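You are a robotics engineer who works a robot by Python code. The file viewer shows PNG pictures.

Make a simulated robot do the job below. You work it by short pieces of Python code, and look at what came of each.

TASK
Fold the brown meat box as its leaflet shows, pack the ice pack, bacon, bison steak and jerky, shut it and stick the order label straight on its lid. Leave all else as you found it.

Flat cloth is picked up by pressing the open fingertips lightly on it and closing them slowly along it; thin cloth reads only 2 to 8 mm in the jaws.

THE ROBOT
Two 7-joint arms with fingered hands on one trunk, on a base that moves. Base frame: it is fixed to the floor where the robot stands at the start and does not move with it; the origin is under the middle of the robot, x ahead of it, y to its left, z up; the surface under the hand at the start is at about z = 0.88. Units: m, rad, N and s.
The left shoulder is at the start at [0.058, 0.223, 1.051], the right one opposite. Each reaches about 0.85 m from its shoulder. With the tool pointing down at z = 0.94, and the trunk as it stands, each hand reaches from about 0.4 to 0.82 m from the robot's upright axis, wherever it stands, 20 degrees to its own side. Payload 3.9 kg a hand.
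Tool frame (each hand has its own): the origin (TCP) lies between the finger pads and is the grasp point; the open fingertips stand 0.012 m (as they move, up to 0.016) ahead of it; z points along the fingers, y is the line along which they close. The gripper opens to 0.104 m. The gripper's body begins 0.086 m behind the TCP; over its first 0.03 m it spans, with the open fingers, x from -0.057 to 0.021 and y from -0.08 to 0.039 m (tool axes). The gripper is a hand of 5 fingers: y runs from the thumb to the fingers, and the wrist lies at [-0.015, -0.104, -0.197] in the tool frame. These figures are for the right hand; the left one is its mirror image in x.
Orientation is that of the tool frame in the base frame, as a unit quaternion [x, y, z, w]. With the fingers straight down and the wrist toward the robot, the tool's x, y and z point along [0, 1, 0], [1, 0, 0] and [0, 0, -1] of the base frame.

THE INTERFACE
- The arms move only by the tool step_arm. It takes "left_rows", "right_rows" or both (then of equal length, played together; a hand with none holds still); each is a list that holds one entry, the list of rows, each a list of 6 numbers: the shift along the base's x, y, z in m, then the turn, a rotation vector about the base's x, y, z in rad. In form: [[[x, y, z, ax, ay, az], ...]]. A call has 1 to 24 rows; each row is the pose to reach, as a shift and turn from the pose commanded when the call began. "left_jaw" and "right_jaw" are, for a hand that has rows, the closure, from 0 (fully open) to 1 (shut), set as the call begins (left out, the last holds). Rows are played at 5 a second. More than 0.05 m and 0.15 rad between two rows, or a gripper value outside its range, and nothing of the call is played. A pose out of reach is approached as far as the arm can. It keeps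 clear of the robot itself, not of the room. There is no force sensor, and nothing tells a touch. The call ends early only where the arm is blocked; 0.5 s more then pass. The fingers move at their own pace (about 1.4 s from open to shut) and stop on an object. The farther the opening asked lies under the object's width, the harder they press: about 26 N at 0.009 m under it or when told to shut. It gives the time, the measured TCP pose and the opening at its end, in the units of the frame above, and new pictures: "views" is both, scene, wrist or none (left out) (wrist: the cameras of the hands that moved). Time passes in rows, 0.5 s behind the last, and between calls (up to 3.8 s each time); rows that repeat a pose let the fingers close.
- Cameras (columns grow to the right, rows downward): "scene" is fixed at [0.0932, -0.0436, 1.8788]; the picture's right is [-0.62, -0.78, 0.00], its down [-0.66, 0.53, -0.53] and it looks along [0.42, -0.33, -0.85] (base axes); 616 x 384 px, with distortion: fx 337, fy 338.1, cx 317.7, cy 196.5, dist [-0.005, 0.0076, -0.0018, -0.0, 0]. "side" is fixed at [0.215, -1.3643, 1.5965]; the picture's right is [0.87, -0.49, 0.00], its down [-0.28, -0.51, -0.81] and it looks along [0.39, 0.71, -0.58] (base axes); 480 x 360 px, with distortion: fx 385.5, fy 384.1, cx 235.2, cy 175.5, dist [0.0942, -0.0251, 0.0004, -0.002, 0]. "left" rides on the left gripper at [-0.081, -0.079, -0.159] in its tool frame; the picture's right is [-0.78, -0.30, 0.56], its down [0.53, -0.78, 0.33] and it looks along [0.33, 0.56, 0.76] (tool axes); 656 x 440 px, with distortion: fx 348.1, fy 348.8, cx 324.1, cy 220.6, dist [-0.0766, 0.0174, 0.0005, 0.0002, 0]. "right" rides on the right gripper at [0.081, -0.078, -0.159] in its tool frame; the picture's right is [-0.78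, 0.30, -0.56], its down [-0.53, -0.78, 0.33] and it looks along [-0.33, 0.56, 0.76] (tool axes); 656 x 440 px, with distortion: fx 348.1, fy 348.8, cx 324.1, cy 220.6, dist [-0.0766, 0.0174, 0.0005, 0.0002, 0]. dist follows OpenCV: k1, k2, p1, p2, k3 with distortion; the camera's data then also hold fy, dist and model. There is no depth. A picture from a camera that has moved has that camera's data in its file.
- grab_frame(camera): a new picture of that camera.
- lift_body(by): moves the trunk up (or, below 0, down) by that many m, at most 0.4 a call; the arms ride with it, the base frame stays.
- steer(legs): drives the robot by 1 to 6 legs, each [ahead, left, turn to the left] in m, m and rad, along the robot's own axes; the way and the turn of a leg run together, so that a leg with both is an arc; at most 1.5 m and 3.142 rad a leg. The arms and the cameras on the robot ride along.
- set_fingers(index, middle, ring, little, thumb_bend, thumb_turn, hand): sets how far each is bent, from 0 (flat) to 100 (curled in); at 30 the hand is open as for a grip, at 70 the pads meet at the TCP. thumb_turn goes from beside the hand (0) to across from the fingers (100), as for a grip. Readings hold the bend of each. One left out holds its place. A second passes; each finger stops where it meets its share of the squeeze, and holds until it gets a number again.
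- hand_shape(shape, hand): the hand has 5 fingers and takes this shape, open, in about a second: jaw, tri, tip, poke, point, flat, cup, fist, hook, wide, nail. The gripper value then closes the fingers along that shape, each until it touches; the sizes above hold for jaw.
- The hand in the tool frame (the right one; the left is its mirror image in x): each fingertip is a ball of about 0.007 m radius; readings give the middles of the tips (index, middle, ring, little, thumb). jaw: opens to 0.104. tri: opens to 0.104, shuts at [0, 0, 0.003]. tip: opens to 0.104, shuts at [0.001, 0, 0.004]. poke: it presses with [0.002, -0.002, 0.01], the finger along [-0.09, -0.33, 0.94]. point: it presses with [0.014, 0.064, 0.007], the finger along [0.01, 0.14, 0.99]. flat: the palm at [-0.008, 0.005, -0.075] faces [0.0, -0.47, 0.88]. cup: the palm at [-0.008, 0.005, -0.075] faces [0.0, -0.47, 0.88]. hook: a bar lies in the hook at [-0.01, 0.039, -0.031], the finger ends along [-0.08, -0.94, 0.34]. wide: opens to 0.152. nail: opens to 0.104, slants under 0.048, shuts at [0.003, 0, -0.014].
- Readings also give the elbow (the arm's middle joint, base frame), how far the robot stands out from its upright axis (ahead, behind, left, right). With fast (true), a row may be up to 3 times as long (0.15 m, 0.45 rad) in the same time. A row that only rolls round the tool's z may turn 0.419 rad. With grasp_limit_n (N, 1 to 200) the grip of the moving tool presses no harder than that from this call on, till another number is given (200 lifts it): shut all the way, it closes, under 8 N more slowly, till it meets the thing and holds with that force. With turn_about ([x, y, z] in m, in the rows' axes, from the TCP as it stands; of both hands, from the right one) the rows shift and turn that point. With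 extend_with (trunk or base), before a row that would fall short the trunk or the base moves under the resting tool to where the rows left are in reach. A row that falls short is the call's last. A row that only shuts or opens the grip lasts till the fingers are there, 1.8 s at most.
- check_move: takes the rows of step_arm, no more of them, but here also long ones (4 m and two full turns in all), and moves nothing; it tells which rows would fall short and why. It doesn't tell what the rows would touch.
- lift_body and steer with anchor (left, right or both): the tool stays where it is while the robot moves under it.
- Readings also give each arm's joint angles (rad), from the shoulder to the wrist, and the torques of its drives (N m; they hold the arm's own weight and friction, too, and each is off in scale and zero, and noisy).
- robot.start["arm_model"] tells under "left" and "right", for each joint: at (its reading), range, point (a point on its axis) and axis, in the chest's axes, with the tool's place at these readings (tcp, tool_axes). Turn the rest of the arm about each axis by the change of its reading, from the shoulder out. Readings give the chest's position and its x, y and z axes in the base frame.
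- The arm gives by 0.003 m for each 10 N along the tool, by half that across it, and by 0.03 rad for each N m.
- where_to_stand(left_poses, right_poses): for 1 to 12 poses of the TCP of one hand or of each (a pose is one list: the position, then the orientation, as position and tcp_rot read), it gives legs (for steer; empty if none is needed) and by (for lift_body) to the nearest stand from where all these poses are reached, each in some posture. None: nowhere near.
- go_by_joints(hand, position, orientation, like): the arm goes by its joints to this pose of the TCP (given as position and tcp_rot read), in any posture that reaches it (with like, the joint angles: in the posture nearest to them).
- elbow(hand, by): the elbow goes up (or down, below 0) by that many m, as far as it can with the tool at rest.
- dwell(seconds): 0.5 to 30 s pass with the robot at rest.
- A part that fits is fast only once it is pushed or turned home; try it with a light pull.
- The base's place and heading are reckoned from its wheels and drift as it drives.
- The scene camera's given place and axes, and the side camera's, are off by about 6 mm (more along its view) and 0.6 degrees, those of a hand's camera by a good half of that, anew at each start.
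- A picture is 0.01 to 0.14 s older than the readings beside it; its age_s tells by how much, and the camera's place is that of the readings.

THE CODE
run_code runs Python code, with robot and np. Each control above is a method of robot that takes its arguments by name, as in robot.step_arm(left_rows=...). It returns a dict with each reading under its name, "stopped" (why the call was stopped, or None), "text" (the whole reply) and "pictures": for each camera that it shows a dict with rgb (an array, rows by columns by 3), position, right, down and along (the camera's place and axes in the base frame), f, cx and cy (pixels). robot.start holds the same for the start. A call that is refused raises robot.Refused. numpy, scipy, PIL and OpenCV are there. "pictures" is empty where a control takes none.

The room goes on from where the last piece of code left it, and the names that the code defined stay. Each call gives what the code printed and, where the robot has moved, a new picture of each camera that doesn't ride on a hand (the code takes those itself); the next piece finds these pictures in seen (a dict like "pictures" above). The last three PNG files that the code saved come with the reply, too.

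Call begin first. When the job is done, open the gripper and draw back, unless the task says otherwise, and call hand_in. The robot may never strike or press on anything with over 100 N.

Request:
begin()

```text
The code runs in /workdir/runs/start0.
clock: 0.0
left_position: [0.5672, 0.0277, 1.1605]
left_tcp_rot: [0.707, 0.707, 0.001, -0.001]
left_opening: 0.1036
left_shape: jaw
left_bend: [30.0, 30.0, 30.0, 30.0, 30.0, 97.0]
left_fingertips: [[-0.0059, 0.0577, 0.0028], [0.0109, 0.0588, 0.0044], [0.0277, 0.0595, 0.0001], [0.0432, 0.0566, -0.0187], [0.0003, -0.0592, 0.0011]]
left_joint angles: [2.217, 0.225, -1.271, 1.234, -1.815, 1.759, -2.182]
left_joint torques: [12.07, 0.42, 4.51, -1.31, -0.6, -0.55, -0.09]
left_elbow: [0.3398, 0.2773, 1.2057]
right_position: [0.4118, -0.3659, 1.1254]
right_tcp_rot: [0.707, 0.707, 0.0, 0.0]
right_opening: 0.1037
right_shape: jaw
right_bend: [30.0, 30.0, 30.0, 30.0, 30.0, 97.0]
right_fingertips: [[0.0055, 0.0584, 0.0024], [-0.0112, 0.0592, 0.0037], [-0.0276, 0.0594, -0.0002], [-0.043, 0.0576, -0.0199], [0.0003, -0.0593, 0.0023]]
right_joint angles: [1.845, 1.169, -0.665, 1.892, -1.649, 2.012, -2.531]
right_joint torques: [7.85, -0.88, 4.11, -0.59, -0.35, -0.68, 0.02]
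right_elbow: [0.1928, -0.5202, 1.0794]
trunk travel left (down, up): [-0.175, 0.216]
robot x, y, heading: [0.0002, -0.0005, 0.001]
stands out: [0.643, 0.424, 0.352, 0.598]
chest position: [0.0207, -0.0009, 1.0565]
chest axes: [[0.9857, 0.0003, -0.1683], [0.0, 1.0, 0.0017], [0.1683, -0.0016, 0.9857]]
at 0 s; pictures: scene, side
```

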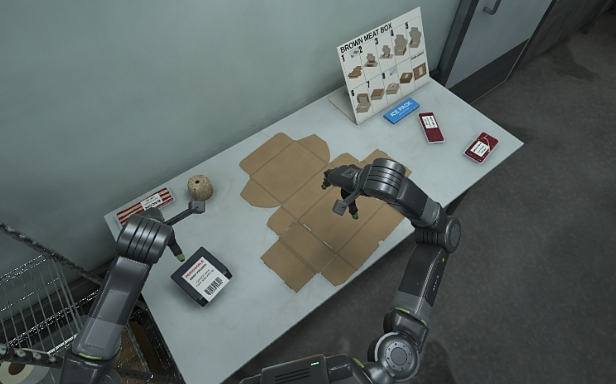

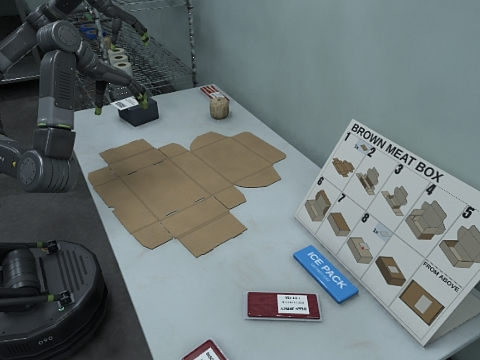

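```python
import cv2, json
from PIL import Image
print(robot.start.keys())
print(robot.start['arm_model'])
def save(pic,name,scale=2,crop=None):
    im=pic['rgb'] if isinstance(pic,dict) else pic
    if crop is not None:
        x0,y0,x1,y1=crop; im=im[y0:y1,x0:x1]
    im=cv2.resize(np.ascontiguousarray(im),None,fx=scale,fy=scale,interpolation=cv2.INTER_CUBIC)
    Image.fromarray(im).save(name)
r=robot.grab_frame(camera='left'); print(r.keys()); pl=r['pictures']['left']; print({k:v for k,v in pl.items() if k!='rgb'})
pr=robot.grab_frame(camera='right')['pictures']['right']
save(pl,'l.png',1.5); save(pr,'r.png',1.5)
ps=robot.start['pictures']['side']
save(ps,'s.png',4,(280,100,480,360))
```

```text
dict_keys(['stopped', 'text', 'clock', 'left_position', 'left_tcp_rot', 'left_opening', 'left_shape', 'left_bend', 'left_fingertips', 'left_joint angles', 'left_joint torques', 'left_elbow', 'right_position', 'right_tcp_rot', 'right_opening', 'right_shape', 'right_bend', 'right_fingertips', 'right_joint angles', 'right_joint torques', 'right_elbow', 'trunk travel left (down, up)', 'robot x, y, heading', 'stands out', 'chest position', 'chest axes', 'pictures', 'arm_model'])
{'left': {'at': [2.21692, 0.22567, -1.2699, 1.23325, -1.81584, 1.75964, -2.18166], 'range': [[-1.15192, 2.96706], [-0.40143, 2.56563], [-2.56563, 2.56563], [0.03491, 2.51327], [-2.86234, 2.86234], [-2.00713, 2.00713], [-3.00197, 3.00197]], 'point': [[0.038, 0.1553, 0.0001], [0.0381, 0.2248, 0.0], [0.1144, 0.2469, 0.0578], [0.2925, 0.2797, 0.1999], [0.3313, 0.2124, 0.2609], [0.3826, 0.0472, 0.3721], [0.4226, 0.0471, 0.3345]], 'axis': [[-0.0003, -1.0, 0.0016], [-0.6035, 0.0015, 0.7973], [-0.7772, -0.2245, -0.5879], [0.6292, -0.2902, -0.721], [-0.2491, 0.8034, -0.5408], [0.5616, 0.5748, 0.5952], [-0.7282, 0.0018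, 0.6853]], 'slides': [False, False, False, False, False, False, False], 'tcp': [0.5189, 0.0317, 0.1954], 'tool_axes': [[0.0003, 1.0, -0.0023], [0.9856, 0.0001, 0.1692], [0.1692, -0.0024, -0.9856]]}, 'right': {'at': [1.84464, 1.17007, -0.66427, 1.89229, -1.64916, 2.01254, -2.53108], 'range': [[-1.15192, 2.96706], [-0.40143, 2.56563], [-2.56563, 2.56563], [0.03491, 2.51327], [-2.86234, 2.86234], [-2.00713, 2.00713], [-3.00197, 3.00197]], 'point': [[0.038, -0.1518, 0.0006], [0.0379, -0.2213, 0.0008], [0.0748, -0.3118, 0.0113], [0.1675, -0.5181, 0.0543], [0.1957, -0.4837, 0.1425], [0.2361, -0.3767, 0.3134], [0.2761, -0.3768, 0.2757]], 'axis': [[-0.0003, -1.0, 0.0016], [0.2722, -0.0016, -0.9622], [0.3751, -0.9207, 0.1077], [-0.8655, -0.3063, 0.3963], [0.1963, 0.5204, 0.831], [-0.3916, 0.8186, -0.4201], [0.7287, -0.0029, -0.6848]], 'slides': [False, False, False, False, False, False, False], 'tcp': [0.3725, -0.3623, 0.1367], 'tool_axes': [[0.0013, 1.0, -0.0028], [0.9855, -0.0008, 0.1699], [0.1698, -0.003, -0.9855]]}}
dict_keys(['stopped', 'text', 'taken', 'pictures'])
{'position': array([ 0.4905, -0.0538,  1.3185]), 'right': array([-0.2964, -0.7752, -0.5578]), 'down': array([-0.7771,  0.5353, -0.3311]), 'along': array([ 0.5552,  0.3353, -0.7611]), 'f': 348.1, 'cx': 324.1, 'cy': 220.6, 'fy': 348.8, 'dist': array([-0.0766,  0.0174,  0.0005,  0.0002,  0.    ]), 'model': 'radial', 'age_s': 0.021}
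at 0 s; pictures: l.png, r.png, s.png
```

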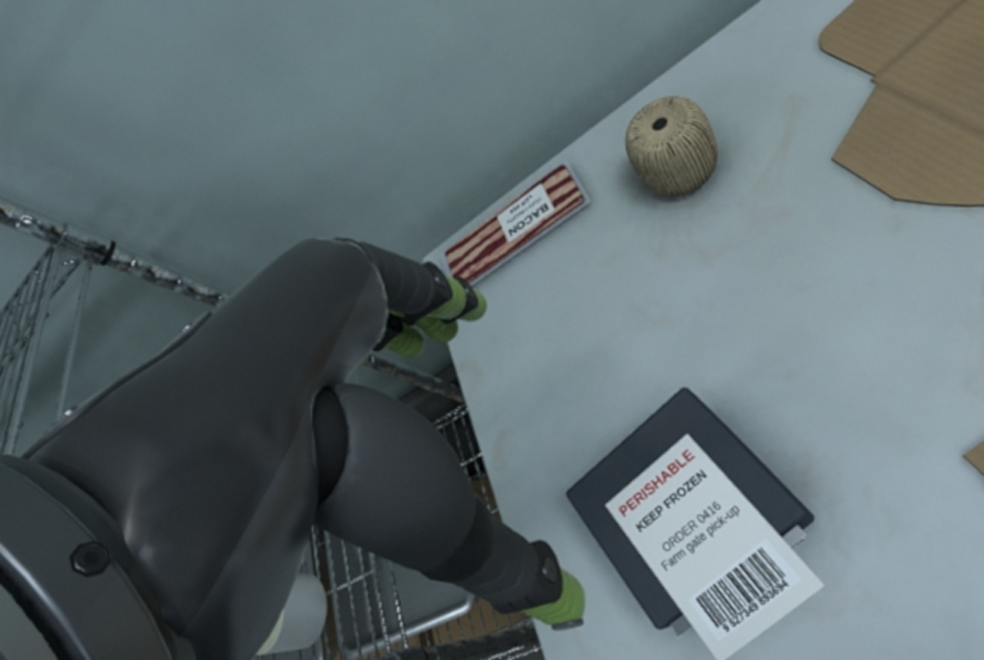

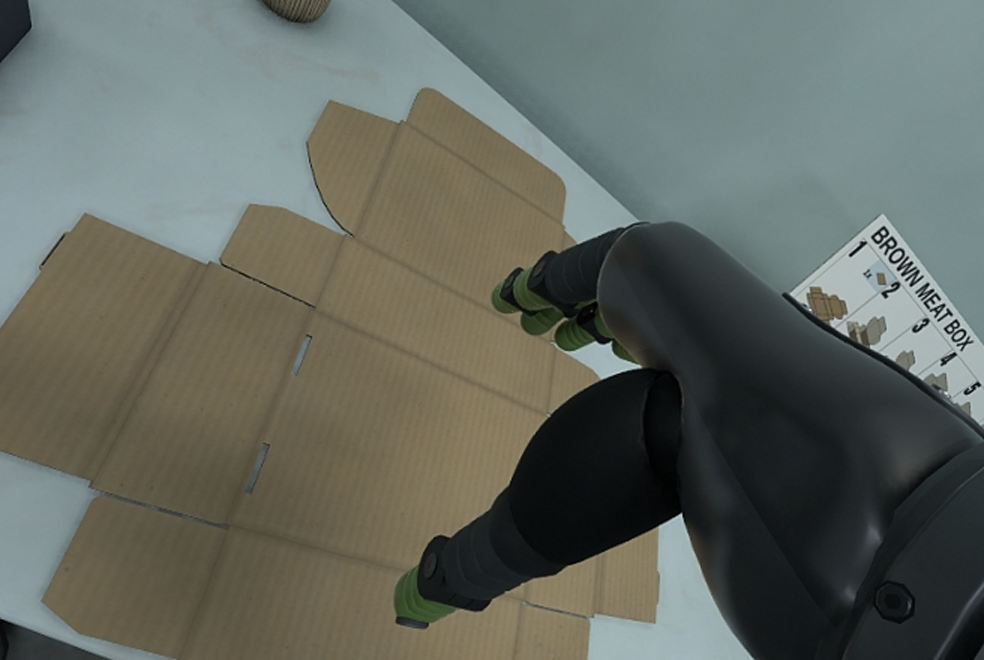

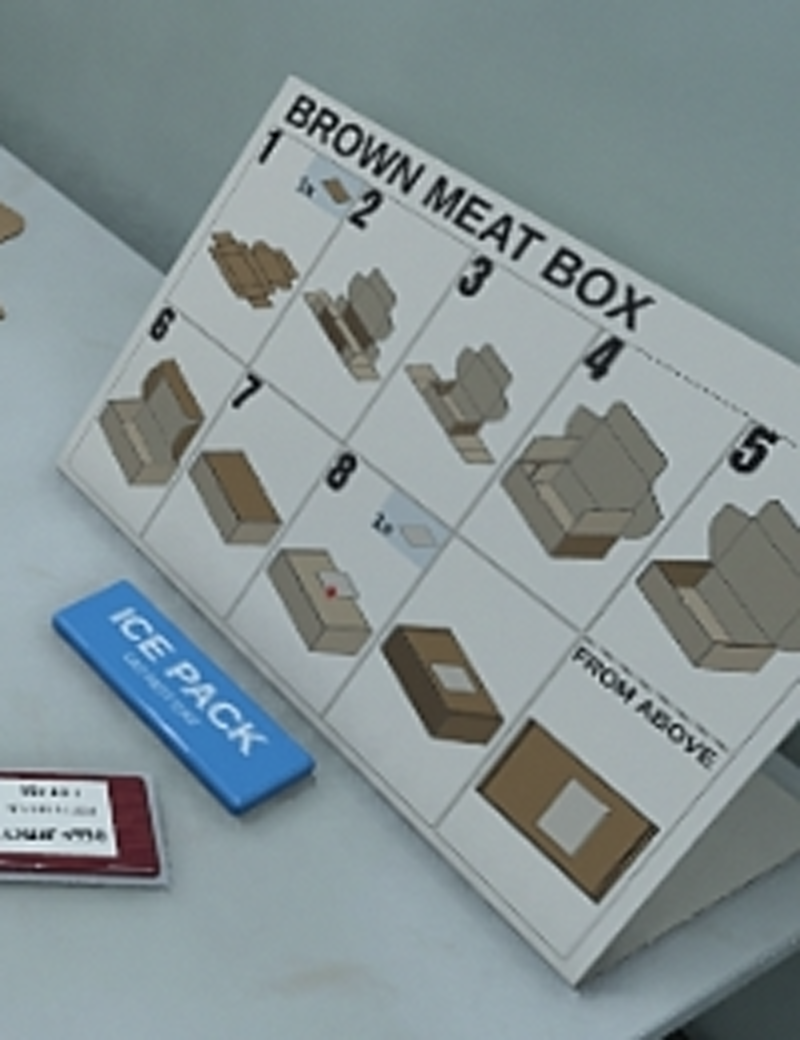

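```python
from scipy.spatial.transform import Rotation as Rot, Slerp
np.set_printoptions(precision=4,suppress=True,linewidth=160)
def K_of(p): return np.array([[p['f'],0,p['cx']],[0,p.get('fy',p['f']),p['cy']],[0,0,1.]])
def Rc(p): return np.array([p['right'],p['down'],p['along']],float)
def ray(p,uv):
    uv=np.array(uv,float).reshape(-1,1,2)
    n=cv2.undistortPointsIter(uv,K_of(p),np.array(p['dist'],float),None,None,(3,50,1e-9)).reshape(-1,2)
    d=np.c_[n,np.ones(len(n))]@Rc(p)
    return d/np.linalg.norm(d,axis=1,keepdims=True)
def hit(p,uv,z=0.88):
    d=ray(p,uv); o=np.array(p['position'],float)
    t=(z-o[2])/d[:,2]
    return (o+d*t[:,None]).squeeze()
def hitplane(p,uv,p0,n):
    d=ray(p,uv); o=np.array(p['position'],float); n=np.array(n,float)
    t=((np.array(p0)-o)@n)/(d@n)
    return (o+d*t[:,None]).squeeze()
def proj(p,P):
    P=np.array(P,float).reshape(-1,3)
    c=(P-np.array(p['position']))@Rc(p).T
    z=np.where(c[:,2]>1e-3,c[:,2],np.nan)
    x=c[:,0]/z;y=c[:,1]/z;r2=x*x+y*y
    k1,k2,p1,p2,k3=p['dist']
    rad=1+k1*r2+k2*r2*r2+k3*r2**3
    xd=x*rad+2*p1*x*y+p2*(r2+2*x*x); yd=y*rad+p1*(r2+2*y*y)+2*p2*x*y
    K=K_of(p)
    out=np.c_[K[0,0]*xd+K[0,2],K[1,1]*yd+K[1,2]]
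    out[r2>2.2]=np.nan
    return out
def tri(obs):
    A=np.zeros((3,3));b=np.zeros(3)
    for p,uv in obs:
        d=ray(p,uv)[0];M=np.eye(3)-np.outer(d,d);A+=M;b+=M@np.array(p['position'])
    X=np.linalg.solve(A,b)
    err=[np.linalg.norm(np.cross(X-np.array(p['position']),ray(p,uv)[0])) for p,uv in obs]
    return X,np.array(err)
def ortho(p,xr,yr,z=0.88,res=0.001,name=None,grid=0.05):
    # picture: up = +x, left = +y
    xs=np.arange(xr[1],xr[0],-res); ys=np.arange(yr[1],yr[0],-res)
    X,Y=np.meshgrid(xs,ys,indexing='ij')
    uv=proj(p,np.c_[X.ravel(),Y.ravel(),np.full(X.size,z)])
    uv=np.nan_to_num(uv,nan=-10).astype(np.float32)
    im=cv2.remap(p['rgb'],uv[:,0].reshape(X.shape),uv[:,1].reshape(X.shape),cv2.INTER_CUBIC)
    im=np.ascontiguousarray(im)
    if grid:
        ov=im.copy()
        for x in np.arange(np.ceil(xr[0]/grid)*grid,xr[1],grid):
            r=int(round((xr[1]-x)/res)); cv2.line(ov,(0,r),(im.shape[1],r),(255,255,0),1); cv2.putText(im,'%.2f'%x,(2,r-2),0,0.4,(255,255,0),1);cv2.putText(ov,'%.2f'%x,(2,r-2),0,0.4,(255,255,0),1)
        for y in np.arange(np.ceil(yr[0]/grid)*grid,yr[1],grid):
            c=int(round((yr[1]-y)/res)); cv2.line(ov,(c,0),(c,im.shape[0]),(255,255,0),1); cv2.putText(im,'%.2f'%y,(c+2,12),0,0.4,(255,255,0),1);cv2.putText(ov,'%.2f'%y,(c+2,12),0,0.4,(255,255,0),1)
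        im=cv2.addWeighted(ov,0.3,im,0.7,0)
    if name: Image.fromarray(im).save(name)
    return im
sc0=robot.start['pictures']['scene']; sd0=robot.start['pictures']['side']
ortho(sc0,(0.2,1.0),(-1.2,0.3),res=0.00125,name='o1.png',grid=0.1)
ortho(sd0,(0.2,1.0),(-1.2,0.3),res=0.00125,name='o2.png',grid=0.1)
ortho(pr,(0.25,0.9),(-0.75,-0.05),res=0.0007,name='o3.png')
```

```text
at 0 s; pictures: o1.png, o2.png, o3.png
```

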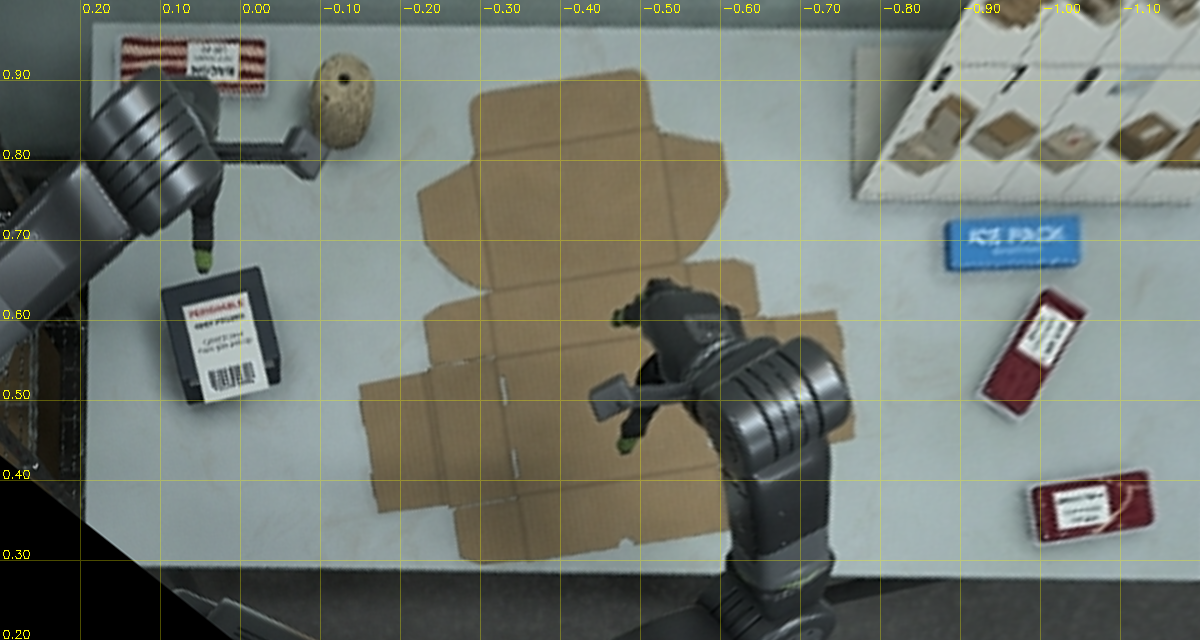

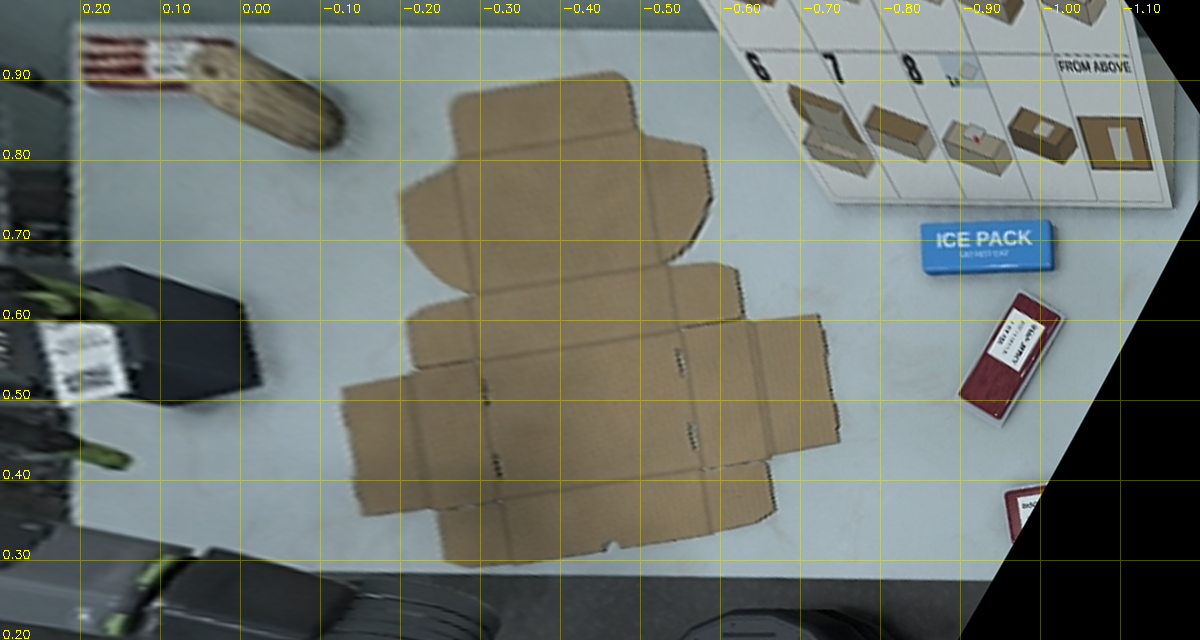

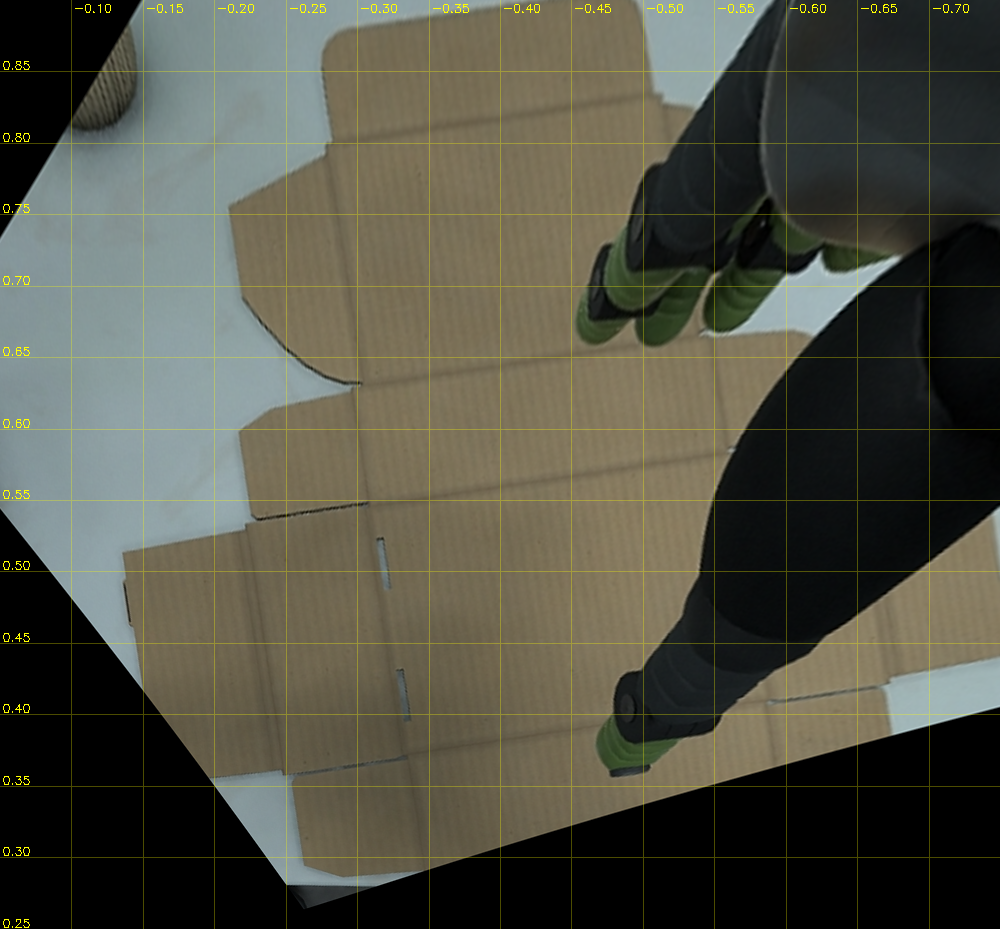

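```python
S={'last':robot.start}
CMD={h:[np.array(robot.start[h+'_position'],float),Rot.from_quat(robot.start[h+'_tcp_rot'])] for h in('left','right')}
def sync(r=None,hands=('left','right')):
    r=r or S['last']
    for h in hands: CMD[h]=[np.array(r[h+'_position'],float),Rot.from_quat(r[h+'_tcp_rot'])]
def note(r):
    S['last']=r
    if r.get('stopped'): print('STOPPED:',r['stopped'])
    return r
def show(hands=('left','right')):
    r=S['last']
    for h in hands:
        R=Rot.from_quat(r[h+'_tcp_rot'])
        print(h,'pos',np.array(r[h+'_position']),'err',np.array(r[h+'_position'])-CMD[h][0],'rerr',(R*CMD[h][1].inv()).as_rotvec(),'open',r[h+'_opening'],'q',np.array(r[h+'_joint angles']),'elb',r[h+'_elbow'])
    print('t',r['clock'],'base',r['robot x, y, heading'],'chest',r['chest position'])
r=note(robot.steer(legs=[[-0.05,-0.45,0]])); print(r['text']); sync()
```

```text
clock: 3.7
left_position: [0.5167, -0.4223, 1.16]
left_tcp_rot: [0.707, 0.708, 0.001, -0.001]
left_opening: 0.1036
left_shape: jaw
left_bend: [30.0, 30.0, 30.0, 30.0, 30.0, 97.0]
left_fingertips: [[-0.0059, 0.0577, 0.0028], [0.0109, 0.0588, 0.0044], [0.0277, 0.0595, 0.0001], [0.0432, 0.0566, -0.0187], [0.0003, -0.0592, 0.0011]]
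left_joint angles: [2.217, 0.225, -1.271, 1.234, -1.815, 1.761, -2.182]
left_joint torques: [11.49, 1.3, 4.64, -1.33, -0.6, -0.57, 0.01]
left_elbow: [0.2916, -0.1739, 1.2041]
right_position: [0.3634, -0.8163, 1.1268]
right_tcp_rot: [0.706, 0.708, 0.0, -0.001]
right_opening: 0.1037
right_shape: jaw
right_bend: [30.0, 30.0, 30.0, 30.0, 30.0, 97.0]
right_fingertips: [[0.0055, 0.0584, 0.0024], [-0.0112, 0.0592, 0.0037], [-0.0276, 0.0594, -0.0002], [-0.043, 0.0576, -0.0199], [0.0003, -0.0593, 0.0023]]
right_joint angles: [1.845, 1.169, -0.665, 1.892, -1.649, 2.012, -2.531]
right_joint torques: [8.28, -0.8, 4.04, -0.46, -0.36, -0.68, 0.01]
right_elbow: [0.1445, -0.9706, 1.0812]
trunk travel left (down, up): [-0.175, 0.216]
robot x, y, heading: [-0.0458, -0.4506, 0.003]
stands out: [0.643, 0.424, 0.352, 0.598]
chest position: [-0.0294, -0.4529, 1.0569]
chest axes: [[0.9857, 0.0024, -0.1684], [-0.0022, 1.0, 0.0014], [0.1684, -0.001, 0.9857]]
at 4 s; pictures: scene, side
```

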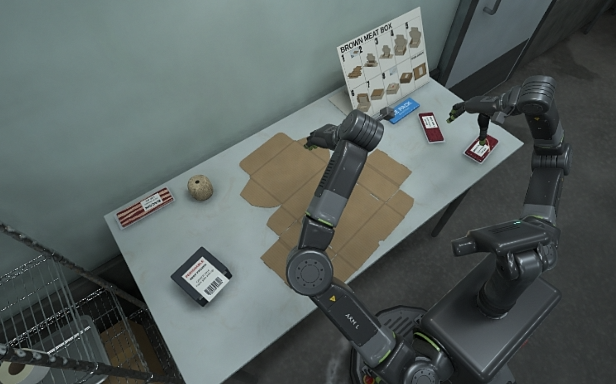

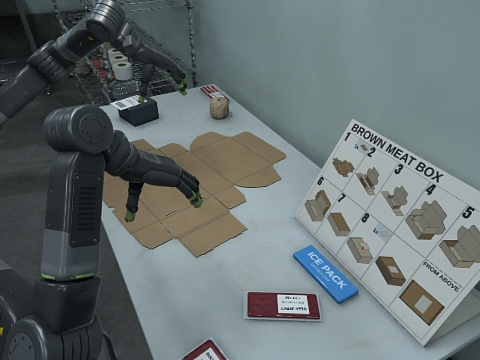

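```python
def Rm(x=None,y=None,z=None):
    # rotation from two tool axes (z first, if given, is exact)
    n=lambda v:np.array(v,float)/np.linalg.norm(v)
    if z is not None and y is not None:
        z=n(z);x=n(np.cross(y,z));y=np.cross(z,x)
    elif z is not None:
        z=n(z);y=n(np.cross(z,x));x=np.cross(y,z)
    else:
        y=n(y);z=n(np.cross(x,y));x=np.cross(y,z)
    return Rot.from_matrix(np.c_[x,y,z])
DOWN=Rm(y=[1,0,0],z=[0,0,-1])
def rv(*a): return Rot.from_rotvec(np.array(a,float).ravel())
def seg(a,b,n):
    (p0,R0),(p1,R1)=a,b
    w=(R1*R0.inv()).as_rotvec()
    return [[p0+(np.array(p1)-p0)*k/n,Rot.from_rotvec(w*k/n)*R0] for k in range(1,n+1)]
def nsteps(a,b,ds,da):
    return max(1,int(np.ceil(np.linalg.norm(np.array(b[0])-a[0])/ds-1e-9)),int(np.ceil((b[1]*a[1].inv()).magnitude()/da-1e-9)))
def rows_of(h,poses):
    p0,R0=CMD[h]
    return [[float(v) for v in np.r_[np.array(p)-p0,(R*R0.inv()).as_rotvec()]] for p,R in poses]
def play(paths,jaw=None,views=None,**kw):
    # paths: {hand:[ [p,R],... ]} equal length
    n=len(next(iter(paths.values()))); r=None
    for i in range(0,n,24):
        a={}
        for h,ps in paths.items():
            a[h+'_rows']=[rows_of(h,ps[i:i+24])]
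            if jaw and h in jaw and i==0: a[h+'_jaw']=float(jaw[h])
        if views and i+24>=n: a['views']=views
        r=note(robot.step_arm(**a,**kw))
        if r.get('stopped'):
            print(r['text'][:300]); sync(r,list(paths)); return r
        for h,ps in paths.items():
            q=ps[i:i+24][-1]; CMD[h]=[np.array(q[0],float),q[1]]
    return r
def go(left=None,right=None,ds=0.035,da=0.12,hold=0,**kw):
    # each: (p,R) or list of (p,R); None parts keep
    W={}
    for h,w in(('left',left),('right',right)):
        if w is None: continue
        if isinstance(w,tuple): w=[w]
        cur=CMD[h]; L=[cur]
        for p,R in w:
            cur=[cur[0] if p is None else np.array(p,float),cur[1] if R is None else R]; L.append(cur)
        W[h]=L
    m=max(len(L) for L in W.values())
    for L in W.values():
        while len(L)<m: L.append(L[-1])
    P={h:[] for h in W}
    for k in range(1,m):
        n=max(nsteps(L[k-1],L[k],ds,da) for L in W.values())
        for h,L in W.items(): P[h]+=seg(L[k-1],L[k],n)
    for h in P: P[h]+=[P[h][-1]]*hold
    return play(P,**kw)
def chk(h,poses):
    if isinstance(poses,tuple): poses=[poses]
    r=robot.check_move(**{h+'_rows':[rows_of(h,poses)]}); return r['text']
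def cam(h): return robot.grab_frame(camera=h)['pictures'][h]
CAMP={'right':np.array([0.081,-0.078,-0.159]),'left':np.array([-0.081,-0.079,-0.159])}
R=rv(0,0,-0.75)*rv(0,-0.2,0)*DOWN
print(R.apply([-0.33,0.56,0.76]),R.apply(CAMP['right']))
tp=(np.array([0.56,-1.07,1.03]),R)
print(chk('right',tp))
```

```text
[ 0.2871 -0.7185 -0.6336] [-0.0238  0.1329  0.1403]
every row is in reach
right fingertips at the last pose, as now bent (base frame): [[0.605, -1.104, 1.039], [0.594, -1.117, 1.039], [0.582, -1.129, 1.042], [0.567, -1.136, 1.061], [0.517, -1.03, 1.017]]
at 4 s; pictures: scene, side
```

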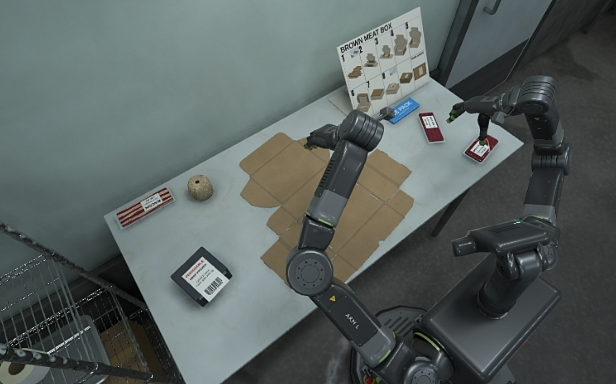

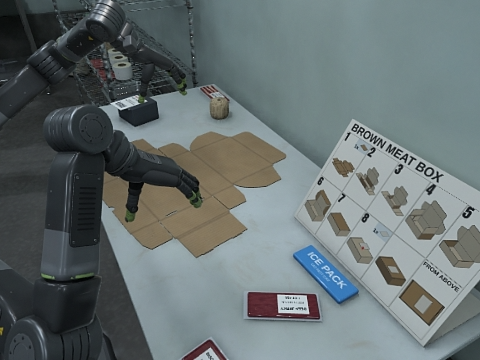

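```python
R=rv(0,0,-0.05)*rv(0,-0.5,0)*DOWN
campos=np.array([0.56,-0.96,1.14])
tp=(campos-R.apply(CAMP['right']),R); print(tp[0])
print(chk('right',tp))
go(right=tp); show(['right'])
p=cam('right'); save(p,'r.png',2)
```

```text
[ 0.7005 -1.0481  1.0379]
right hand would fall short: row 1 (row 1: joint 7 at its end (1 is at the shoulder); short by 0.156 m and 0.192 rad; no clear posture reaches the last pose from here; it does with the base 0.1 m ahead and 0.0 to the left; it does with the tool turned by [-0.349, -0.349, -0.175] rad about the base axes; with extend_with the robot looks for a place from which the rows are in reach)
right fingertips at the last pose, as now bent (base frame): [[0.752, -1.044, 1.064], [0.752, -1.061, 1.063], [0.75, -1.078, 1.067], [0.738, -1.092, 1.083], [0.649, -1.044, 1.008]]
right pos [ 0.5708 -0.9585  1.0714] err [-0.1297  0.0896  0.0335] rerr [0.005  0.1933 0.0148] open 0.1039 q [ 2.183  1.208 -1.627  1.297 -1.646  1.019 -2.998] elb [0.1291, -0.972, 1.1125]
t 7.4 base [-0.0458, -0.4506, 0.003] chest [-0.0316, -0.4542, 1.0615]
at 7 s; pictures: scene, side, r.png
```

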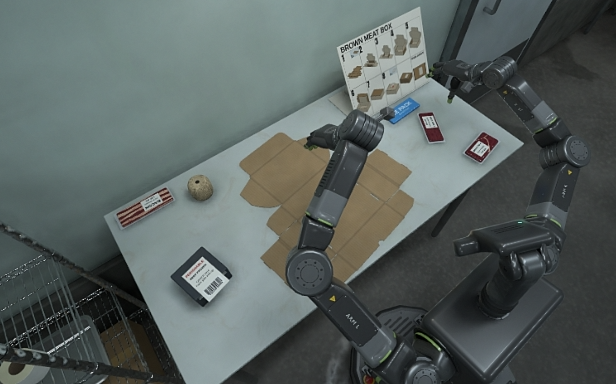

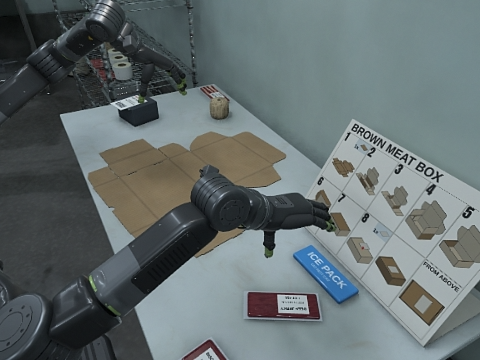

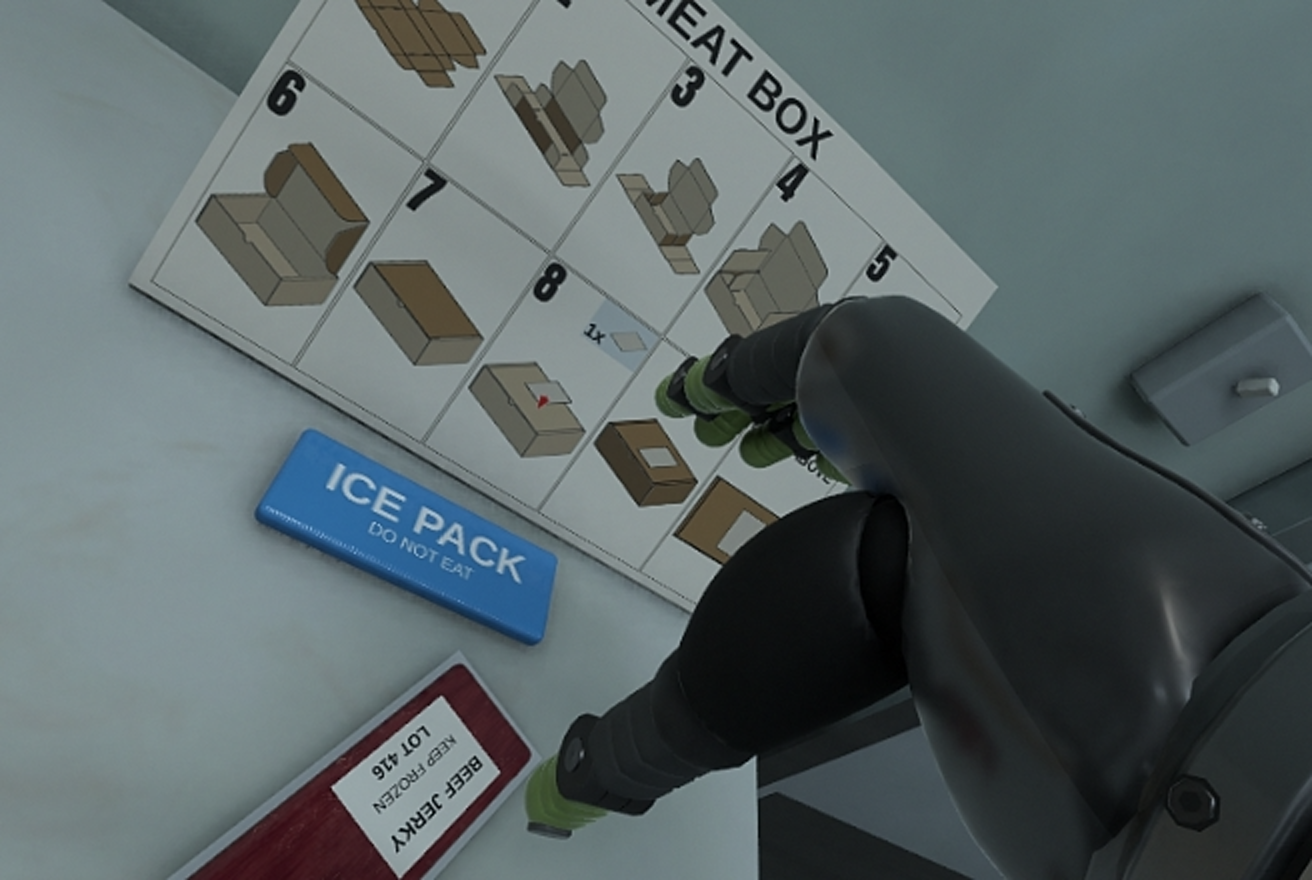

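```python
print(S['last']['text']); print([k for k in S['last'].keys()])
sync()
pleaf=p
```

```text
clock: 7.4
left_position: [0.5163, -0.4227, 1.1601]
left_tcp_rot: [0.707, 0.708, 0.001, -0.001]
left_opening: 0.1037
left_shape: jaw
left_bend: [30.0, 30.0, 30.0, 30.0, 30.0, 97.0]
left_fingertips: [[-0.0059, 0.0577, 0.0028], [0.0109, 0.0588, 0.0044], [0.0277, 0.0595, 0.0001], [0.0432, 0.0566, -0.0187], [0.0003, -0.0592, 0.0011]]
left_joint angles: [2.203, 0.23, -1.274, 1.244, -1.819, 1.754, -2.176]
left_joint torques: [11.75, 1.0, 4.56, -1.73, -0.58, -0.63, -0.05]
left_elbow: [0.2918, -0.169, 1.2051]
right_position: [0.5708, -0.9585, 1.0714]
right_tcp_rot: [0.711, 0.687, 0.105, 0.111]
right_opening: 0.1039
right_shape: jaw
right_bend: [30.0, 30.0, 30.0, 30.0, 30.0, 97.0]
right_fingertips: [[0.0055, 0.0584, 0.0024], [-0.0112, 0.0592, 0.0037], [-0.0276, 0.0594, -0.0002], [-0.043, 0.0576, -0.0199], [0.0003, -0.0593, 0.0023]]
right_joint angles: [2.183, 1.208, -1.627, 1.297, -1.646, 1.019, -2.998]
right_joint torques: [10.99, -5.17, 6.74, 0.37, -0.1, -0.99, 0.03]
right_elbow: [0.1291, -0.972, 1.1125]
right hand out of reach, approached as far as the arm can: row 8 (row 8: joint 7 at its end (1 is at the shoulder); short by 0.02 m and 0.017 rad)
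right joints allow a turn about the tool's z of: [2.094, 0.0]
trunk travel left (down, up): [-0.175, 0.216]
robot x, y, heading: [-0.0458, -0.4506, 0.003]
stands out: [0.689, 0.422, 0.353, 0.585]
chest position: [-0.0316, -0.4542, 1.0615]
chest axes: [[0.9867, 0.0025, -0.1624], [-0.0022, 1.0, 0.002], [0.1624, -0.0016, 0.9867]]
['stopped', 'text', 'clock', 'left_position', 'left_tcp_rot', 'left_opening', 'left_shape', 'left_bend', 'left_fingertips', 'left_joint angles', 'left_joint torques', 'left_elbow', 'right_position', 'right_tcp_rot', 'right_opening', 'right_shape', 'right_bend', 'right_fingertips', 'right_joint angles', 'right_joint torques', 'right_elbow', 'right hand out of reach, approached as far as the arm can', "right joints allow a turn about the tool's z of", 'trunk travel left (down, up)', 'robot x, y, heading', 'stands out', 'chest position', 'chest axes', 'pictures']
at 7 s; pictures: none, as the robot has not moved
```

```python
def note(r):
    S['last']=r; r['bad']=False
    if r.get('stopped'): print('STOPPED:',r['stopped']); r['bad']=True
    for k in r:
        if 'out of reach' in k or 'short' in k or 'blocked' in k: print('!!',k,r[k]); r['bad']=True
    return r
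def play(paths,jaw=None,views=None,**kw):
    n=len(next(iter(paths.values()))); r=None
    for i in range(0,n,24):
        a={}
        for h,ps in paths.items():
            a[h+'_rows']=[rows_of(h,ps[i:i+24])]
            if jaw and h in jaw and i==0: a[h+'_jaw']=float(jaw[h])
        if views and i+24>=n: a['views']=views
        r=note(robot.step_arm(**a,**kw))
        if r['bad']:
            sync(r,list(paths)); return r
        for h,ps in paths.items():
            q=ps[i:i+24][-1]; CMD[h]=[np.array(q[0],float),q[1]]
    return r
AM={h:{k:np.array(v) for k,v in robot.start['arm_model'][h].items()} for h in('left','right')}
def rod(a,t):
    Kx=np.array([[0,-a[2],a[1]],[a[2],0,-a[0]],[-a[1],a[0],0]]); return np.eye(3)+np.sin(t)*Kx+(1-np.cos(t))*Kx@Kx
def chest(r=None):
    r=r or S['last']; return np.array(r['chest position']),np.array(r['chest axes']).T
def fk(h,q,ch=None):
    m=AM[h]; c,C=ch or chest()
    R=C.copy();t=c.copy();pts=[];axs=[]
    for i in range(7):
        a=m['axis'][i]/np.linalg.norm(m['axis'][i]);p=m['point'][i]
        pts.append(R@p+t);axs.append(R@a)
        Ri=rod(a,q[i]-m['at'][i]); t=t+R@(p-Ri@p); R=R@Ri
    return R@m['tcp']+t,R@m['tool_axes'].T,np.array(pts),np.array(axs)
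def ik(h,p,R,q0,ch=None,it=60):
    m=AM[h];lo,hi=m['range'].T;q=np.array(q0,float);Rt=R.as_matrix()
    for k in range(it):
        P,Q,pts,axs=fk(h,q,ch)
        e=np.r_[p-P,0.3*Rot.from_matrix(Rt@Q.T).as_rotvec()]
        if np.linalg.norm(e)<2e-4: break
        J=np.r_[np.cross(axs,P-pts).T,0.3*axs.T]
        for _ in range(3):
            dq=J.T@np.linalg.solve(J@J.T+1e-4*np.eye(6),e)
            bad=((q>=hi-1e-6)&(dq>0))|((q<=lo+1e-6)&(dq<0))
            if not bad.any():break
            J[:,bad]=0
        s=np.abs(dq).max(); 
        if s>0.4:dq*=0.4/s
        q=np.clip(q+dq,lo,hi)
    return q,np.linalg.norm(e)
def margin(h,q):
    lo,hi=AM[h]['range'].T; return np.minimum(q-lo,hi-q).min()
def iks(h,p,R,n=30,ch=None):
    lo,hi=AM[h]['range'].T;out=[];rng=np.random.default_rng(0)
    for k in range(n):
        q,e=ik(h,np.array(p,float),R,lo+(hi-lo)*rng.random(7),ch)
        if e<1e-3: out.append((margin(h,q),q,fk(h,q,ch)[2][3]))
    return sorted(out,key=lambda a:-a[0])
for h in('left','right'):
    P,Q,pts,axs=fk(h,S['last'][h+'_joint angles']); print(P,S['last'][h+'_position'],Rot.from_matrix(Q).as_quat()); 
    print(((pts-P)@Q)); print(axs@Q)
for a in iks('right',[0.5,-0.6,0.95],DOWN)[:12]: print(a)
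src=np.float32([[130,285],[997,287],[697,0],[690,608]])/2
# plane of leaflet from bottom-left corner, bottom edge, top right
A=hit(pleaf,src[0]);B=hit(pleaf,src[3]);print(A,B)
```

```text
[ 0.5139 -0.4214  1.1623] [0.5163, -0.4227, 1.1601] [0.7063 0.708  0.0005 0.0001]
[[ 0.1237 -0.5082  0.1062]
 [ 0.1932 -0.5081  0.1062]
 [ 0.2157 -0.4228  0.0628]
 [ 0.2492 -0.2225 -0.0454]
 [ 0.1813 -0.1738 -0.0981]
 [ 0.0151 -0.1044 -0.1972]
 [ 0.0151 -0.0714 -0.1534]]
[[-1.     -0.0003 -0.0001]
 [ 0.0003 -0.4529 -0.8916]
 [-0.2279 -0.8681  0.4409]
 [-0.285   0.4924  0.8224]
 [ 0.8086 -0.3371  0.4821]
 [ 0.569   0.6568 -0.4949]
 [ 0.     -0.6018 -0.7986]]
[ 0.5683 -0.9584  1.0746] [0.5708, -0.9585, 1.0714] [0.711  0.686  0.1054 0.1125]
[[ 0.3319 -0.5525 -0.1583]
 [ 0.2624 -0.5501 -0.1572]
 [ 0.1717 -0.5123 -0.1606]
 [-0.0321 -0.4058 -0.1702]
 [-0.0402 -0.3077 -0.179 ]
 [-0.0151 -0.1044 -0.1972]
 [-0.015  -0.0714 -0.1533]]
[[-0.9993  0.0353  0.0164]
 [ 0.0212  0.1407  0.9898]
 [-0.9226  0.3842 -0.0349]
 [ 0.0005 -0.0892 -0.996 ]
 [ 0.122   0.9886 -0.0886]
 [ 0.9897 -0.1144  0.0861]
 [-0.      0.6018  0.7986]]
(np.float64(0.6328841976761124), array([ 2.2266,  0.7082, -1.9085,  1.8804, -1.8287,  1.1985, -1.899 ]), array([ 0.2399, -0.8737,  1.1736]))
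(np.float64(0.5073253590528861), array([ 1.8304,  0.7338, -1.4018,  1.8808,  1.1253, -1.4998,  1.1302]), array([ 0.2619, -0.8796,  1.0841]))
(np.float64(0.3655434647543563), array([ 1.6407,  0.6906, -1.1559,  1.881 ,  1.0194, -1.6416,  1.0532]), array([ 0.2708, -0.8694,  1.0395]))
(np.float64(0.35669933583630264), array([ 1.6289,  0.6867, -1.14  ,  1.8808, -2.1297,  1.6504, -2.0943]), array([ 0.2712, -0.8684,  1.0366]))
(np.float64(0.18480562528871647), array([ 1.4223,  0.5784, -0.8561,  1.8805, -2.2916,  1.8223, -2.2236]), array([ 0.28  , -0.8412,  0.9819]))
(np.float64(0.037659978550314444), array([ 1.2691,  0.4305, -0.6194,  1.8805, -2.4861,  1.9695, -2.3889]), array([ 0.2848, -0.8009,  0.9351]))
(np.float64(0.015166976263699006), array([ 2.6738,  0.4084, -2.5505,  1.8803, -1.5194,  0.6833, -1.8337]), array([ 0.1997, -0.7949,  1.2924]))
(np.float64(0.012496998251505742), array([ 1.2447,  0.398 , -0.5781,  1.881 ,  0.6128, -1.9946,  0.716 ]), array([ 0.2852, -0.7916,  0.927 ]))
(np.float64(0.005093949431708822), array([ 2.6796,  0.4004, -2.5605,  1.8804, -1.512 ,  0.6729, -1.8346]), array([ 0.1989, -0.7926,  1.2942]))
(np.float64(0.0018163370427495273), array([ 2.6814,  0.3981, -2.5638,  1.8809,  1.631 , -0.6697,  1.3076]), array([ 0.1987, -0.792 ,  1.2947]))
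(np.float64(0.0), array([-0.6341,  2.5656,  0.8513,  1.8808, -1.6719,  0.9227, -1.8416]), array([ 0.2182, -0.8408,  1.2442]))
(np.float64(0.0), array([-0.6342,  2.5656,  0.8515,  1.8808, -1.672 ,  0.9228, -1.8416]), array([ 0.2183, -0.8408,  1.2442]))
[ 0.7412 -0.7478  0.88  ] [ 0.7418 -1.1365  0.88  ]
at 7 s; pictures: none, as the robot has not moved
```

```python
X,e=tri([(pleaf,(997/2,287/2)),(sc0,(419.5,7.5))]);print(X,e)
up=np.array([X[0]-0.7415,0,X[2]-0.88]);H=np.linalg.norm(up);up/=H
def leaf(p,name,u=(0,0.41),v=(0,None),res=0.0003):
    us=np.arange(u[0],u[1],res);vs=np.arange(v[1] or H,v[0],-res)
    V,U=np.meshgrid(vs,us,indexing='ij')
    P=np.array([0.7415,-0.745,0.88])+U.reshape(-1,1)*np.array([0,-1,0])+V.reshape(-1,1)*up
    uv=np.nan_to_num(proj(p,P),nan=-10).astype(np.float32)
    im=cv2.remap(p['rgb'],uv[:,0].reshape(U.shape),uv[:,1].reshape(U.shape),cv2.INTER_CUBIC)
    im=np.clip(im*1.6,0,255).astype(np.uint8)
    Image.fromarray(im).save(name)
leaf(pleaf,'lf1.png')
r=robot.go_by_joints(hand='right',position=[0.50,-0.9,1.12],orientation=list(DOWN.as_quat()),like=[2.0,1.0,-1.4,1.5,1.3,-1.4,0.7]); note(r); sync(); show(['right'])
```

```text
[ 0.8815 -1.1724  1.1497] [0.0026 0.0026]
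right pos [ 0.4987 -0.9001  1.1194] err [0. 0. 0.] rerr [0. 0. 0.] open 0.104 q [ 2.573  1.073 -1.932  1.3    1.71  -1.412  0.202] elb [0.1325, -0.9535, 1.1759]
t 12.5 base [-0.0458, -0.4506, 0.003] chest [-0.0303, -0.4539, 1.0596]
at 12 s; pictures: scene, side, lf1.png
```

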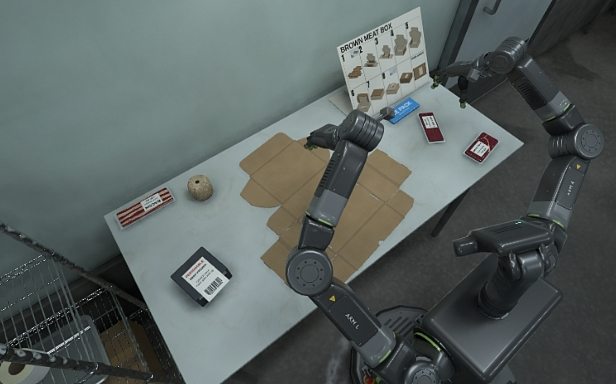

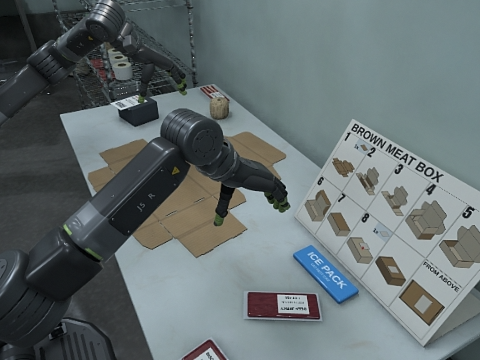

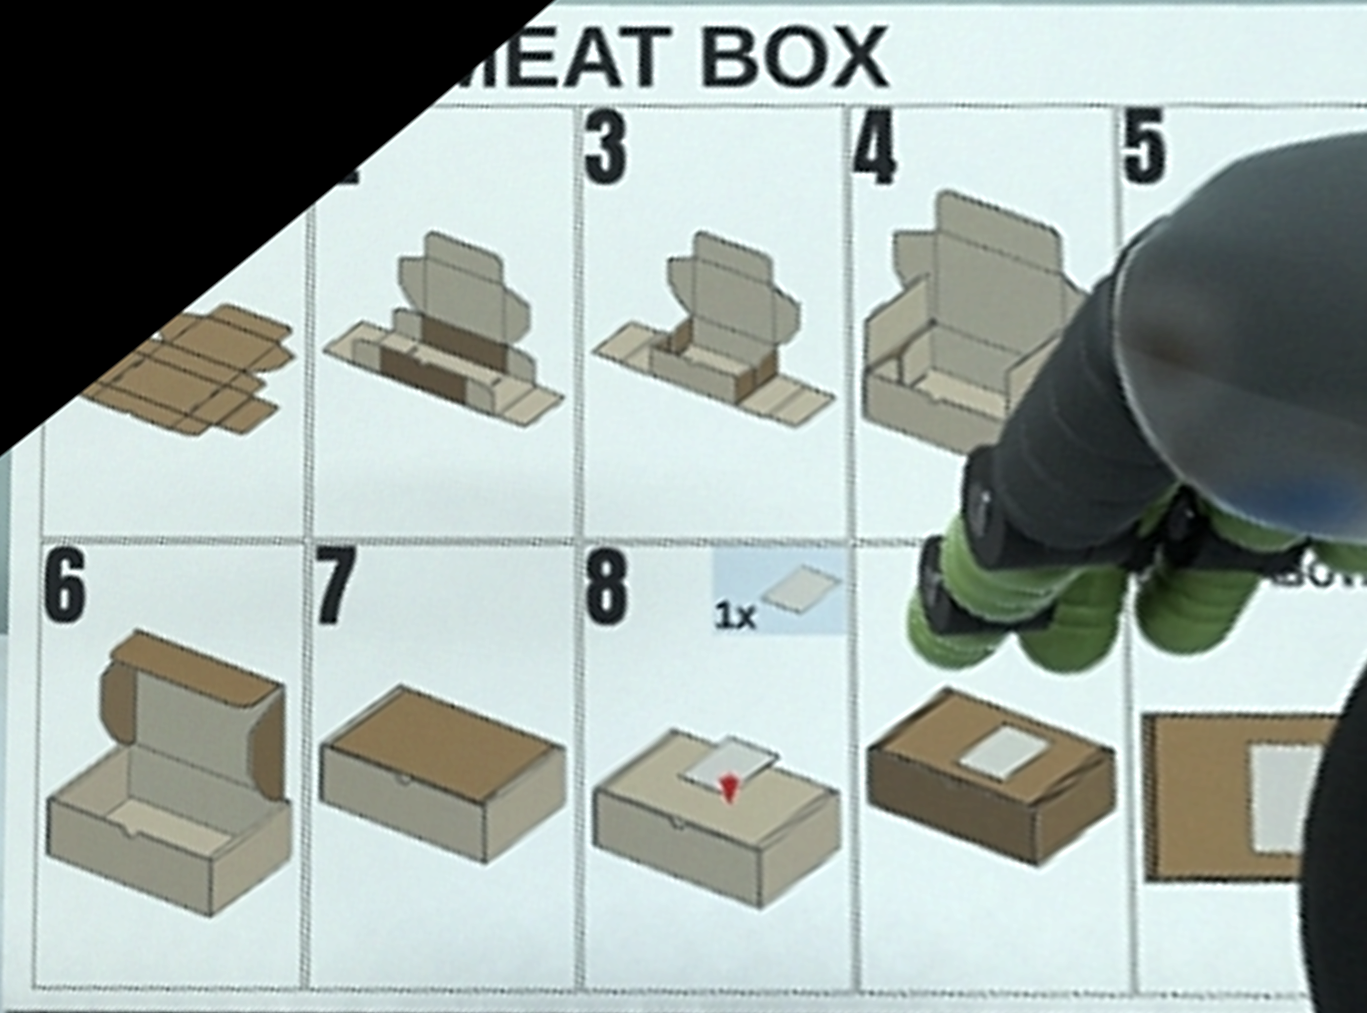

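```python
R=rv(0,0,-0.45)*rv(0,-0.35,0)*DOWN
tp=(np.array([0.55,-1.08,1.07]),R)
print(chk('right',tp))
go(right=tp); show(['right'])
p=cam('right'); save(p,'r.png',1.5); leaf(p,'lf1.png',u=(0,0.44)); pl2=p
```

```text
every row is in reach
right fingertips at the last pose, as now bent (base frame): [[0.604, -1.098, 1.088], [0.598, -1.114, 1.087], [0.59, -1.128, 1.091], [0.575, -1.139, 1.108], [0.502, -1.056, 1.048]]
right pos [ 0.5502 -1.0789  1.0718] err [0.0002 0.0011 0.0018] rerr [-0.0031  0.0023  0.0033] open 0.104 q [ 2.426  1.234 -1.997  1.189  1.295 -0.948  0.44 ] elb [0.1086, -0.9762, 1.1313]
t 14.2 base [-0.0458, -0.4506, 0.003] chest [-0.032, -0.4538, 1.0626]
at 14 s; pictures: scene, side, r.png, lf1.png
```

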